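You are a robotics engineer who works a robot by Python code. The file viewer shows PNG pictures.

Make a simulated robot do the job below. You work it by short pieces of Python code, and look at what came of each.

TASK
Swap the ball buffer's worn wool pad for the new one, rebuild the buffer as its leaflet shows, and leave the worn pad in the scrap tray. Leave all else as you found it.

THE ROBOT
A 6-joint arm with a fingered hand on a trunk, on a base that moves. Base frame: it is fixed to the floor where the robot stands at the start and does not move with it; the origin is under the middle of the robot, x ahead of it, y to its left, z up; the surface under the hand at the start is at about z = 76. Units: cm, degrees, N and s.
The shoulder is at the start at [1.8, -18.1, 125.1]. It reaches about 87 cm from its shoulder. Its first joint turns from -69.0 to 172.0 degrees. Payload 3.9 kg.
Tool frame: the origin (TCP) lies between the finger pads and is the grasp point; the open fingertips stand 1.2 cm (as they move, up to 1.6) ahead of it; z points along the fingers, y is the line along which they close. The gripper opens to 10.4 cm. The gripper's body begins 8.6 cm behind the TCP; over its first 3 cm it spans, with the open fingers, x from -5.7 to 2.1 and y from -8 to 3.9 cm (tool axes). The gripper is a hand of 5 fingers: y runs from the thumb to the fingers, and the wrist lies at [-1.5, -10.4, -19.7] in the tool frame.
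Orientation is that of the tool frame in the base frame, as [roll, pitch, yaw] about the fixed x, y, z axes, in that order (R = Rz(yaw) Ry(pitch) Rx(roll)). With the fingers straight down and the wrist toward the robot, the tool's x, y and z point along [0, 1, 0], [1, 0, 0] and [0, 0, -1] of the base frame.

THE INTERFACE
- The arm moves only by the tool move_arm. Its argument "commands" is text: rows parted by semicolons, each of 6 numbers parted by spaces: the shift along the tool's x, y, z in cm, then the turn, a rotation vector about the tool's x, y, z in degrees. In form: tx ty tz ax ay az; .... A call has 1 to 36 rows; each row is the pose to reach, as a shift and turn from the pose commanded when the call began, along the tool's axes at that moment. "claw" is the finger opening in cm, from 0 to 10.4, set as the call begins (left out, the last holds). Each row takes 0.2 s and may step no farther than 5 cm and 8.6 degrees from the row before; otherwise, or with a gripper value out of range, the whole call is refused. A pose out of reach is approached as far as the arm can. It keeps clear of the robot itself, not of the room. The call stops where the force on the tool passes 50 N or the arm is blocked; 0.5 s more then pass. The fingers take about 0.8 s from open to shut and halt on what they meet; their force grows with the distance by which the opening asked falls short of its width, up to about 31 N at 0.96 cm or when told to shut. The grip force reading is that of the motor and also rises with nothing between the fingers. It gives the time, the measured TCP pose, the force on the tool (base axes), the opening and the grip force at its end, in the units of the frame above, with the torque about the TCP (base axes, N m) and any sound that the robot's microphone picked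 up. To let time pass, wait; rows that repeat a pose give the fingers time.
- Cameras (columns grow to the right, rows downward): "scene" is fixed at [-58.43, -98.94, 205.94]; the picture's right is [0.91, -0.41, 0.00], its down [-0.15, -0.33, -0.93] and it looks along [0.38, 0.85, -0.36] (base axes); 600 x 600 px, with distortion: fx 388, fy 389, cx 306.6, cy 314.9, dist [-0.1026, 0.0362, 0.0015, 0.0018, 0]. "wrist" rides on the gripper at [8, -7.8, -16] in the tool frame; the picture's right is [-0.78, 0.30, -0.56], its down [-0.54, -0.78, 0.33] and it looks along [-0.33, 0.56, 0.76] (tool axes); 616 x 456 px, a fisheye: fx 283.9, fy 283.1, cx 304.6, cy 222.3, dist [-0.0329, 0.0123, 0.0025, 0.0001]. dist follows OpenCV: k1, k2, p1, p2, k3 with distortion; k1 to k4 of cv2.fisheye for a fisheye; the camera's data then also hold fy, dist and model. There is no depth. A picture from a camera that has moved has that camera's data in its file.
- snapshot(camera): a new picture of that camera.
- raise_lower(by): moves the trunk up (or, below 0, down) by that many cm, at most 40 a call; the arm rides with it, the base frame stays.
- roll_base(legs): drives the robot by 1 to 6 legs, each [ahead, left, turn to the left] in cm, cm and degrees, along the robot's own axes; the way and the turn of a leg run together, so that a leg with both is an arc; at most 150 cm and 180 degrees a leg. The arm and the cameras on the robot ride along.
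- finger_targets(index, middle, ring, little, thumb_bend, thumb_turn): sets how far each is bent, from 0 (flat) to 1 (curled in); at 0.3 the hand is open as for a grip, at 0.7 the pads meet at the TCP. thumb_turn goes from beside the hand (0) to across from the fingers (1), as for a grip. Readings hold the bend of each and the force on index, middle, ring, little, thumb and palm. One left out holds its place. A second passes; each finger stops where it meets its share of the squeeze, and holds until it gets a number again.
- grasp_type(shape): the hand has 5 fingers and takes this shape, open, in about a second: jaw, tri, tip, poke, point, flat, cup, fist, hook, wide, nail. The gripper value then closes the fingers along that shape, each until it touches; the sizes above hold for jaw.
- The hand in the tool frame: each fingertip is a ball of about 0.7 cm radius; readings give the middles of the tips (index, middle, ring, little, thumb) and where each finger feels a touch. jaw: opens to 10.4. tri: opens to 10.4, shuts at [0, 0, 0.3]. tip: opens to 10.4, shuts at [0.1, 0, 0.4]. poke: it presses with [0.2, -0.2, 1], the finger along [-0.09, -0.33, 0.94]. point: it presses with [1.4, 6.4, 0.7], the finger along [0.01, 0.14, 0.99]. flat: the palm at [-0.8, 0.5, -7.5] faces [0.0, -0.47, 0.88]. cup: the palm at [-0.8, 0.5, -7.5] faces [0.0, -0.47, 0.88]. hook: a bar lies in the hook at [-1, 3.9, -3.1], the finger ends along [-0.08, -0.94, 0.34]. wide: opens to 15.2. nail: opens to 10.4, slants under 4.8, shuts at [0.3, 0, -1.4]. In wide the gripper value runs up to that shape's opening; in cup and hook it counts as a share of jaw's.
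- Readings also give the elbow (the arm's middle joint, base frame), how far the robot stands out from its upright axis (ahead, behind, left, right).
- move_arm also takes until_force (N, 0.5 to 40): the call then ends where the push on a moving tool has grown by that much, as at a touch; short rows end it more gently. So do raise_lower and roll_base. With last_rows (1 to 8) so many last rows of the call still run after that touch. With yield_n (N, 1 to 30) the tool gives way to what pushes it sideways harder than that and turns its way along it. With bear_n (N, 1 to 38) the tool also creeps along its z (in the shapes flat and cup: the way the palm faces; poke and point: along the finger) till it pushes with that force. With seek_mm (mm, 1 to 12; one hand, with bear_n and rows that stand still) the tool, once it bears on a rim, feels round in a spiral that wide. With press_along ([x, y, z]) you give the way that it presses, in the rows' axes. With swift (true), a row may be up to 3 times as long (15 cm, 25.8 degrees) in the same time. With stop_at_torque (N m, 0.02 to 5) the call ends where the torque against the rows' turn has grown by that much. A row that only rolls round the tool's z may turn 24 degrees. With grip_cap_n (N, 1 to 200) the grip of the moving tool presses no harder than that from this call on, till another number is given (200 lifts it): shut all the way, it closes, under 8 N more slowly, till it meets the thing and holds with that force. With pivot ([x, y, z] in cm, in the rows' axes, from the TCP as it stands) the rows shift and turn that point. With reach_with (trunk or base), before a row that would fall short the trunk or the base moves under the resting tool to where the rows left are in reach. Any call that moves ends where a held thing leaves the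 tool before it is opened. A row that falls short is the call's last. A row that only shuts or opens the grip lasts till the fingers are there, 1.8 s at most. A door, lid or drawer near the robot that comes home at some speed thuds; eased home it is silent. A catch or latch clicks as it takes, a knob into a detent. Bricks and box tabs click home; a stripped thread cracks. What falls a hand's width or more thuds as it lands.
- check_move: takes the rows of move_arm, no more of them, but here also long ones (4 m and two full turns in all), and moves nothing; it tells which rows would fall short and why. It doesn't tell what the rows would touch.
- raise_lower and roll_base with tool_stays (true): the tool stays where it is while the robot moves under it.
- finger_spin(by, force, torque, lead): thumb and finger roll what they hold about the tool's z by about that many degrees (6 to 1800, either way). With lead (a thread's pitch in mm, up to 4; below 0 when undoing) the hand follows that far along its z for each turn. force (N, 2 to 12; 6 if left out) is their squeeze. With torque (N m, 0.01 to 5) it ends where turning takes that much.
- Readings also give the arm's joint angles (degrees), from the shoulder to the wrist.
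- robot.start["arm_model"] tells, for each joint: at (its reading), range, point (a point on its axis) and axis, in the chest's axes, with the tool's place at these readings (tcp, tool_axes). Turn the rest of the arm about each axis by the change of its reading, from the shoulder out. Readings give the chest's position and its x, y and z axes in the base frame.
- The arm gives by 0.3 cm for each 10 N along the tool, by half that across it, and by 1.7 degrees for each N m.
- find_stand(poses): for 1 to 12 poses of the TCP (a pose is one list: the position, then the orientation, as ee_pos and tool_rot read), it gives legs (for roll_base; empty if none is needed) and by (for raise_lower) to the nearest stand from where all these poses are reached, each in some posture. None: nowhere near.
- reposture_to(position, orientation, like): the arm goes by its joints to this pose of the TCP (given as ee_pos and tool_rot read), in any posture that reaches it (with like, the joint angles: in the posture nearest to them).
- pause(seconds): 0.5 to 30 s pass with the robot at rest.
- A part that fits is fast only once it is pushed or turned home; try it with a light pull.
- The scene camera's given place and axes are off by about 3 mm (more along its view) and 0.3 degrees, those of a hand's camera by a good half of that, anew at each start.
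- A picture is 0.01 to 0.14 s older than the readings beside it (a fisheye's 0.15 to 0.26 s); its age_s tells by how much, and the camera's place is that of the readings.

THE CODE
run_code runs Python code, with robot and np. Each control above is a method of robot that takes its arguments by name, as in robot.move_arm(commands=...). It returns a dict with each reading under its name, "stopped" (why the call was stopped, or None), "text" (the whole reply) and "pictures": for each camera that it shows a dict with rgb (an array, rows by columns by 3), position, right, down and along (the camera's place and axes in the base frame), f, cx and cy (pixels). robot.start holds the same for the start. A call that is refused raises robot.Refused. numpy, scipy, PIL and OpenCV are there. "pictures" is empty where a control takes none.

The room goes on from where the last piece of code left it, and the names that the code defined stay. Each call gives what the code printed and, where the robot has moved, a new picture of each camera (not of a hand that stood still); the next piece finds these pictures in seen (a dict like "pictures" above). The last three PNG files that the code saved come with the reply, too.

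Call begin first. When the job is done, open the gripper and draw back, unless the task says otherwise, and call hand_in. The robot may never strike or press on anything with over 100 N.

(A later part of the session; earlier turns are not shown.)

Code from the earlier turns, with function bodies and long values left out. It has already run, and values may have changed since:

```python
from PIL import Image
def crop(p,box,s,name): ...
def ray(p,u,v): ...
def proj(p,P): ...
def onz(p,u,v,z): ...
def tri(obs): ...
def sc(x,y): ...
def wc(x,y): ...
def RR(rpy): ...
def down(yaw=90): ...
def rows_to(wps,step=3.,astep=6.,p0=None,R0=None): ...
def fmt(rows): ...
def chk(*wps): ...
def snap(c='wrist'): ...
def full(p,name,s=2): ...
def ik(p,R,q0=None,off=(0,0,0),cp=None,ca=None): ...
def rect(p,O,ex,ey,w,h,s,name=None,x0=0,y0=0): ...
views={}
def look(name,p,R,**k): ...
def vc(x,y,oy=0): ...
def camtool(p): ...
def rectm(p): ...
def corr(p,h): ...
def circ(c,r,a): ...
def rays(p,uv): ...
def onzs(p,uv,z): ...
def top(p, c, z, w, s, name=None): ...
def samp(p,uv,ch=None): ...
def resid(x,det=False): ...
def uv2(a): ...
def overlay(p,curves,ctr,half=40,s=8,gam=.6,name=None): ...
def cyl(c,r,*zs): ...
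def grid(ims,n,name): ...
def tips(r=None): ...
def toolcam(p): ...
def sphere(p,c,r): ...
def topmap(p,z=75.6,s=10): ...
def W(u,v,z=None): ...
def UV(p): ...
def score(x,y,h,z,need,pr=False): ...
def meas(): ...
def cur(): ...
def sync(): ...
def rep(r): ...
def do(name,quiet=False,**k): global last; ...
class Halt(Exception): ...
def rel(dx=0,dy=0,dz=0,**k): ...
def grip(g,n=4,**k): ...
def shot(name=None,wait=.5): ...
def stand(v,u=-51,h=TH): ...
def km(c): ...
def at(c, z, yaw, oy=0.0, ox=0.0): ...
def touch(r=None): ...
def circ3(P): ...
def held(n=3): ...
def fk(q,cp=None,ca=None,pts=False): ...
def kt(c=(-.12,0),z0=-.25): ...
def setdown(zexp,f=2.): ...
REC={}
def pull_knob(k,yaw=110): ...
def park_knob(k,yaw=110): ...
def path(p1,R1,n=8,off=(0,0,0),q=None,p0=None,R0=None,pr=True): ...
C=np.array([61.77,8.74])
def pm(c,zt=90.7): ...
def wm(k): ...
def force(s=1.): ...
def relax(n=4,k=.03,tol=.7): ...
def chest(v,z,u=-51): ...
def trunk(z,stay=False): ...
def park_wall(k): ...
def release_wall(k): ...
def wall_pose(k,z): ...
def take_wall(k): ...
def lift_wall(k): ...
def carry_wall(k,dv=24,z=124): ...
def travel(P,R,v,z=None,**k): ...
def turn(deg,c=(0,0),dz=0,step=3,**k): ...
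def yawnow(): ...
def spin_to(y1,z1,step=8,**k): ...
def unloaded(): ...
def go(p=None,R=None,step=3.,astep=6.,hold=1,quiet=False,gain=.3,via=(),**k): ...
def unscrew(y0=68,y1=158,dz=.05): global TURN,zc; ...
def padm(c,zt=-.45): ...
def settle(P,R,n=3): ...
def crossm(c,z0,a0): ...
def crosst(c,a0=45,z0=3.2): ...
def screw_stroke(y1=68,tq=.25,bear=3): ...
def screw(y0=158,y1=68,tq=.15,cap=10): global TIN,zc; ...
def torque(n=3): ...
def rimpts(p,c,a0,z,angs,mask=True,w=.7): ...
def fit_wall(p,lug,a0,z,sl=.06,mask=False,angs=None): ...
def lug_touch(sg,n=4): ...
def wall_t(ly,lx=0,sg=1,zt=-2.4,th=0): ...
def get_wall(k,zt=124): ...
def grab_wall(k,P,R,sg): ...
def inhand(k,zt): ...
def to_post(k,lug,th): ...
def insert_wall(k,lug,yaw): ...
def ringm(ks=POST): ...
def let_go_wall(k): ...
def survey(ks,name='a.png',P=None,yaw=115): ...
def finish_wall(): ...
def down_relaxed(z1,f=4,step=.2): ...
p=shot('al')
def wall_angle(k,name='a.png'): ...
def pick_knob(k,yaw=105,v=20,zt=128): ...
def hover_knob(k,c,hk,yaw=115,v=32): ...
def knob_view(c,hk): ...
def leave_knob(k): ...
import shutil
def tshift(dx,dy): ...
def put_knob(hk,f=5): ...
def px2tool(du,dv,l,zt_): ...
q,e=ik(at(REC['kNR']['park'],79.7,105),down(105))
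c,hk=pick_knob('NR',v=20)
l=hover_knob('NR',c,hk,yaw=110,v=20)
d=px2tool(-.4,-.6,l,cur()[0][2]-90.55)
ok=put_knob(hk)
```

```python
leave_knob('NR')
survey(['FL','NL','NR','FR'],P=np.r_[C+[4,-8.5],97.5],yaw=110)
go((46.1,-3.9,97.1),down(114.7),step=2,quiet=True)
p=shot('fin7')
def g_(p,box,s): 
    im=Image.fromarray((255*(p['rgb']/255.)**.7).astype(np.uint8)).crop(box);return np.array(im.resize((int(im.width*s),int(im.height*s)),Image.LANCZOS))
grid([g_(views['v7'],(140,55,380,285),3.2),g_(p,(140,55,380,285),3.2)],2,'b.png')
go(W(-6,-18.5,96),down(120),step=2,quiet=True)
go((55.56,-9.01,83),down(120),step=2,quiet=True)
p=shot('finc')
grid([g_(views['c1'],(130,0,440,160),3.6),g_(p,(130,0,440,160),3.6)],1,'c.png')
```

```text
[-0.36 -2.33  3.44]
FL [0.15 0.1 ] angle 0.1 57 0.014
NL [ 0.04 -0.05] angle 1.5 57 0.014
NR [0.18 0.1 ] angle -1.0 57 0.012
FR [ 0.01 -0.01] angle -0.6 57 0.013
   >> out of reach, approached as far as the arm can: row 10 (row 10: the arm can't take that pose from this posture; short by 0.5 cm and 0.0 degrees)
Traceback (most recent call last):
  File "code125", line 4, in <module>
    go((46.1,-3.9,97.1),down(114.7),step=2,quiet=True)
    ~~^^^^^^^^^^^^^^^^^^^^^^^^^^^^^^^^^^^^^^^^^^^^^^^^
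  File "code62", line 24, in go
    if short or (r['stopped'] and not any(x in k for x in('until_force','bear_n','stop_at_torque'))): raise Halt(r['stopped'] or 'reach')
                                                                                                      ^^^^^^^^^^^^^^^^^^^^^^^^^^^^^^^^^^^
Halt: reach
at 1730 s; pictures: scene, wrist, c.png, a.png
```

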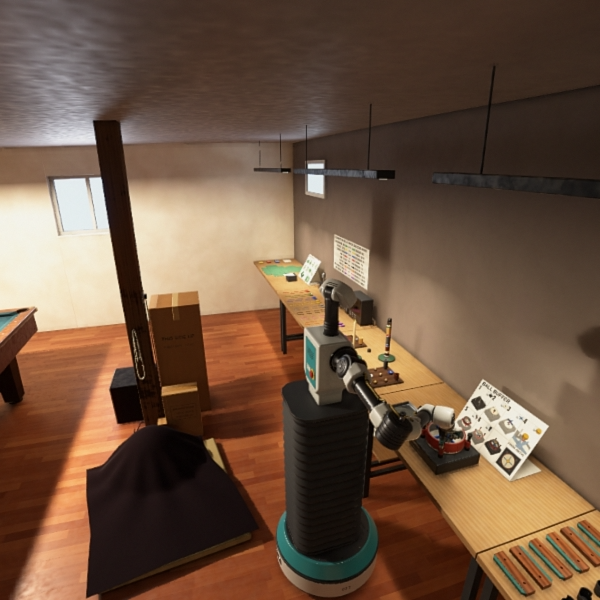

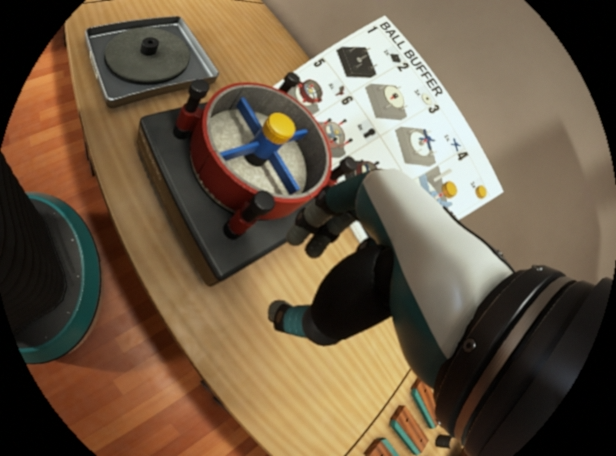

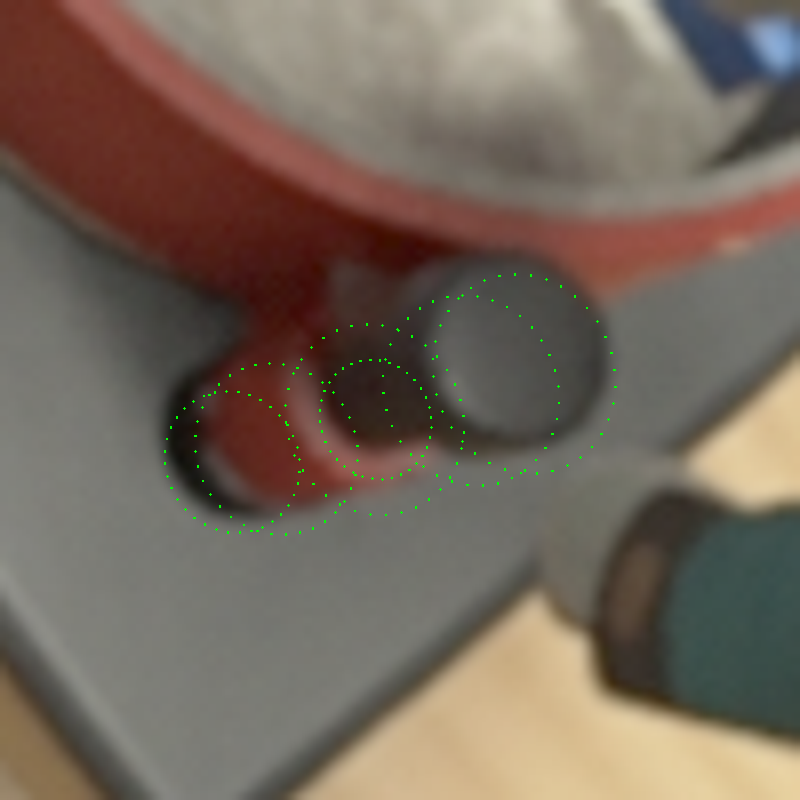

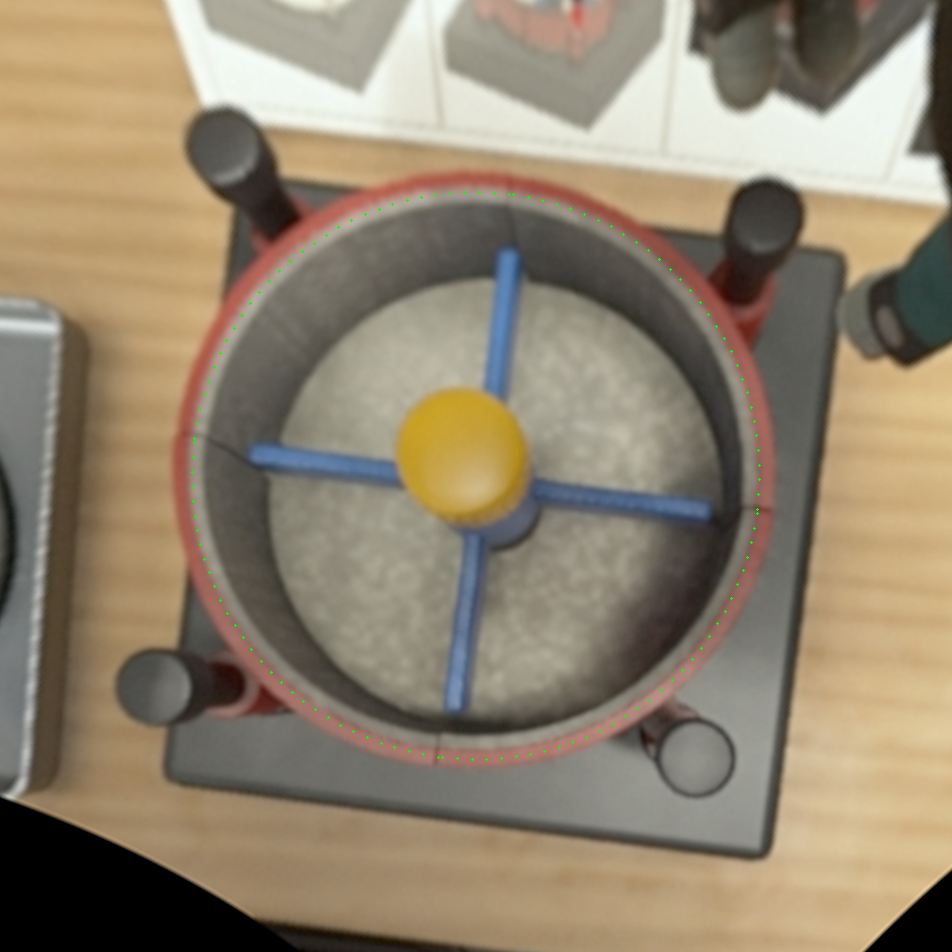

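```python
def g_(p,box,s): 
    im=Image.fromarray((255*(p['rgb']/255.)**.7).astype(np.uint8)).crop(box);return np.array(im.resize((int(im.width*s),int(im.height*s)),Image.LANCZOS))
p=shot('fin7')
grid([g_(views['v7'],(140,55,380,285),3.2),g_(p,(140,55,380,285),3.2)],2,'b.png')
go(W(-6,-18.5,95),down(115),step=1.5,quiet=True)
go((55.56,-9.01,81.4),down(120),step=2,quiet=True)
p=shot('finc')
grid([g_(views['c1'],(130,0,440,160),3.6),g_(p,(130,0,440,160),3.6)],1,'c.png')
```

```text
at 1735 s; pictures: scene, wrist, b.png, c.png
```

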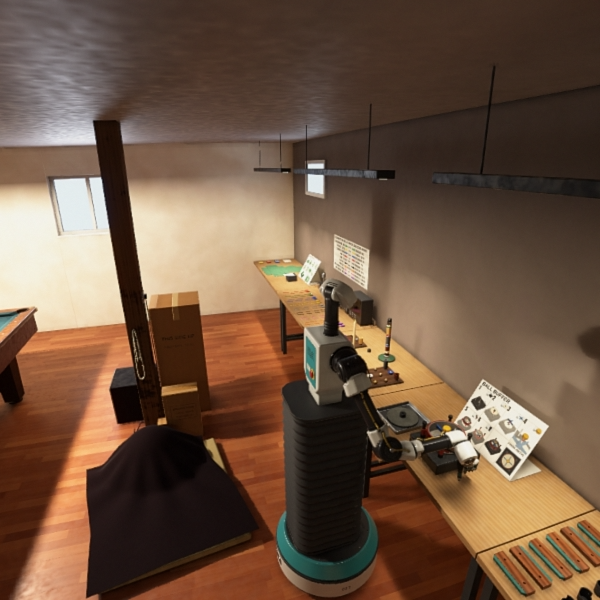

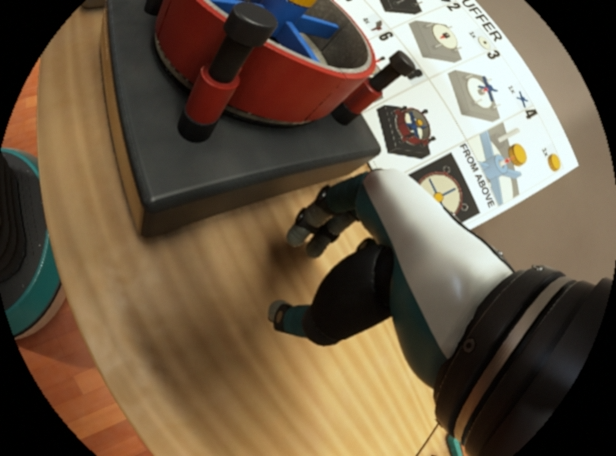

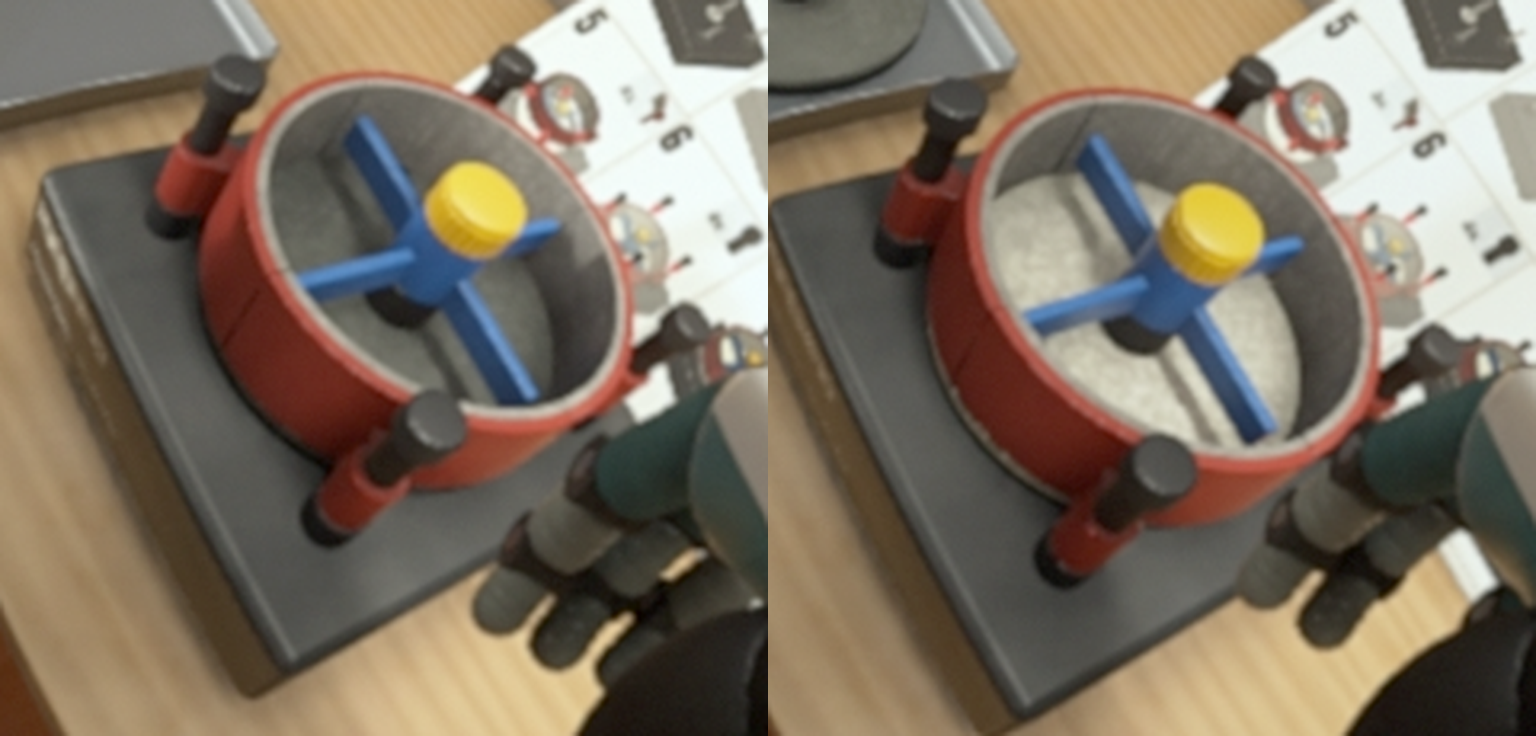

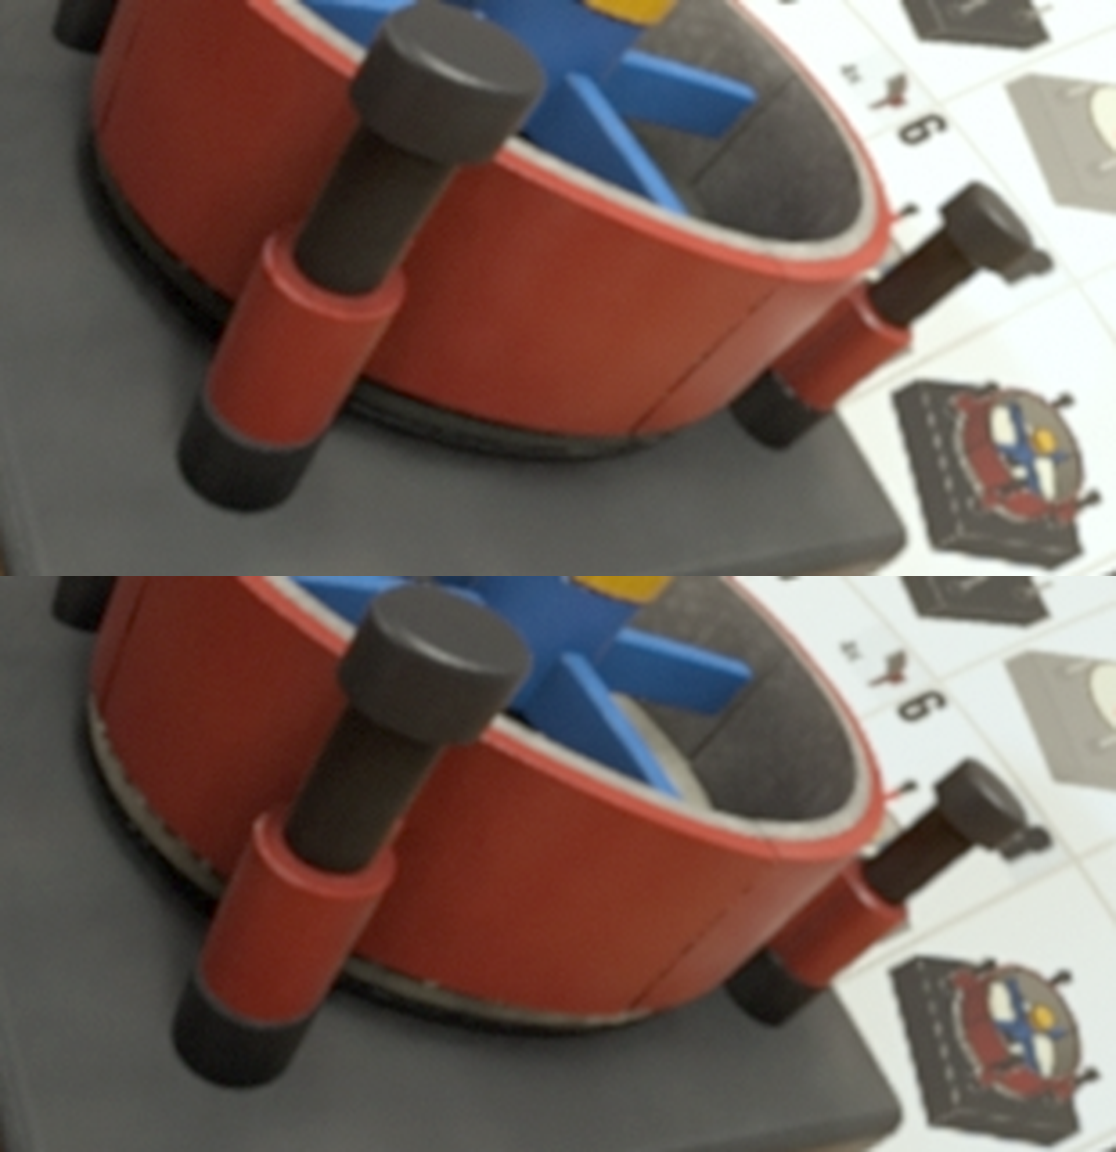

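```python
try:
    r=go(W(-4,-20,96),down(110),step=2)
except Exception as e:
    print('exc',e)
r=robot.grasp_type(shape='jaw')
print(r['text'])
```

```text
pos [55.36, -10.56, 96.01] rot [179.9, 0.3, 110.1] F [-0.3, 0.6, 0.3] T [0.01, 0.0, 0.0] gap 3.89 ff [0.0, 0.0, 0.1, 0.1, 0.0, 0.0] stop None
t: 1738.5
ee_pos: [55.37, -10.57, 96.0]
tool_rot: [179.9, 0.3, 110.1]
ft_force: [0.4, 0.2, 0.4]
ft_torque: [0.01, 0.0, 0.02]
finger_gap: 9.74
finger_force: 0.0
shape: jaw
bend: [0.3, 0.31, 0.37, 0.4, 0.34, 0.97]
finger forces: [0.0, 0.1, 0.1, 0.0, 0.0, 0.0]
fingertips: [[0.51, 5.85, 0.28], [-1.1, 5.75, 0.33], [-2.84, 4.99, 0.19], [-4.29, 4.8, -1.46], [0.06, -5.93, 0.24]]
joint angles: [7.9, 50.1, 0.0, 103.8, 61.8, -70.5, -16.1]
elbow: [15.48, -8.97, 110.28]
trunk travel left (down, up): [-41.2, 4.5]
robot x, y, heading: [13.29, 35.09, -6.7]
stands out: [54.3, 32.6, 28.4, 51.2]
chest position: [10.81, 34.86, 130.99]
chest axes: [[0.9934, -0.1146, -0.0068], [0.1146, 0.9934, 0.0037], [0.0063, -0.0044, 1.0]]
at 1739 s; pictures: scene, wrist
```

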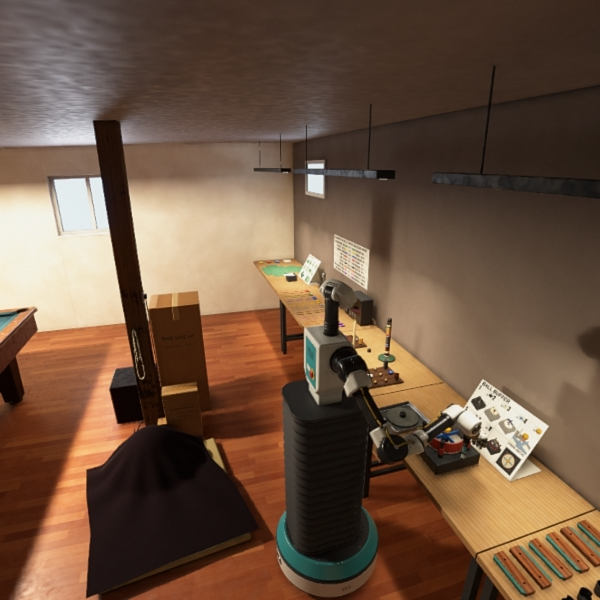

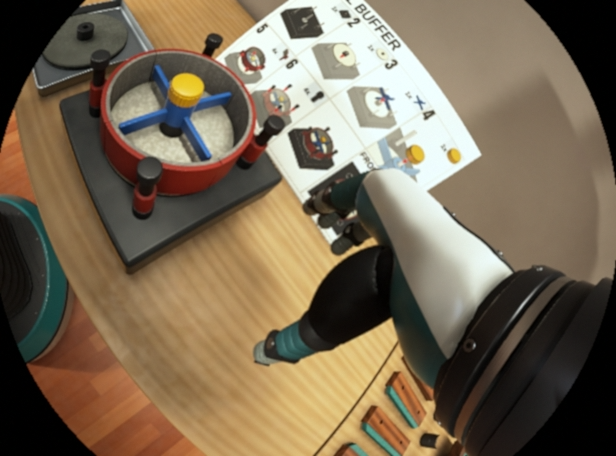

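```python
try:
    r=rel(0,0,8)
except Exception as e:
    print('exc',e)
r=robot.roll_base(legs=[[-12,0,0]])
print(r['text'])
```

```text
pos [55.14, -10.69, 104.0] rot [179.9, 0.3, 110.1] F [0.2, 0.0, -0.6] T [0.0, 0.02, 0.02] gap 9.79 ff [0.0, 0.0, 0.0, 0.1, 0.0, 0.0] stop None
t: 1743.6
ee_pos: [43.07, -9.22, 103.98]
tool_rot: [-180.0, 0.4, 110.3]
ft_force: [-0.2, -0.2, -0.1]
ft_torque: [0.02, 0.02, 0.02]
finger_gap: 9.79
finger_force: 0.1
shape: jaw
bend: [0.3, 0.3, 0.3, 0.3, 0.34, 0.97]
finger forces: [0.0, 0.0, 0.0, 0.0, 0.0, 0.0]
fingertips: [[0.51, 5.85, 0.28], [-1.11, 5.84, 0.42], [-2.8, 6.05, -0.02], [-4.34, 5.68, -1.96], [0.05, -5.99, 0.09]]
joint angles: [11.7, 59.4, 0.0, 109.6, 69.3, -74.1, -8.6]
elbow: [3.88, -10.94, 114.88]
trunk travel left (down, up): [-41.2, 4.5]
robot x, y, heading: [1.56, 36.79, -6.5]
stands out: [54.5, 29.9, 28.4, 54.6]
chest position: [-1.25, 36.13, 130.87]
chest axes: [[0.9936, -0.1128, -0.0067], [0.1129, 0.9936, 0.0038], [0.0063, -0.0045, 1.0]]
at 1744 s; pictures: scene, wrist
```

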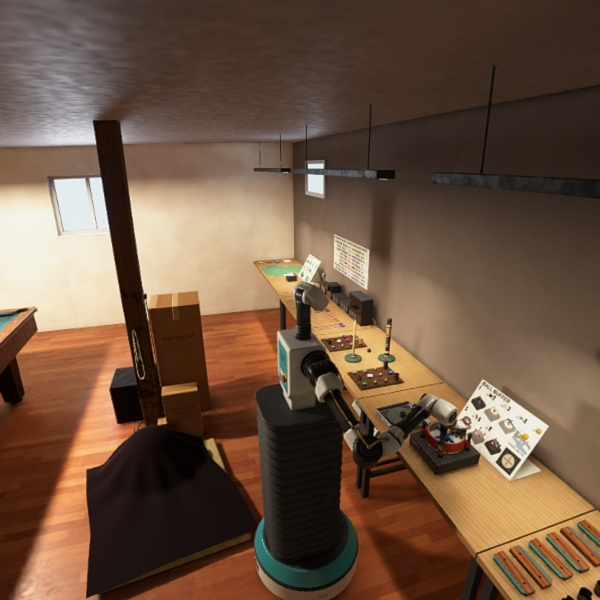

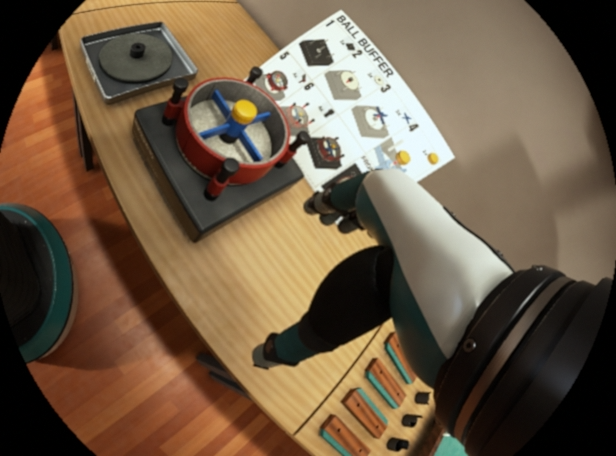

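Request:
hand_in()

```text
Handed in.
```

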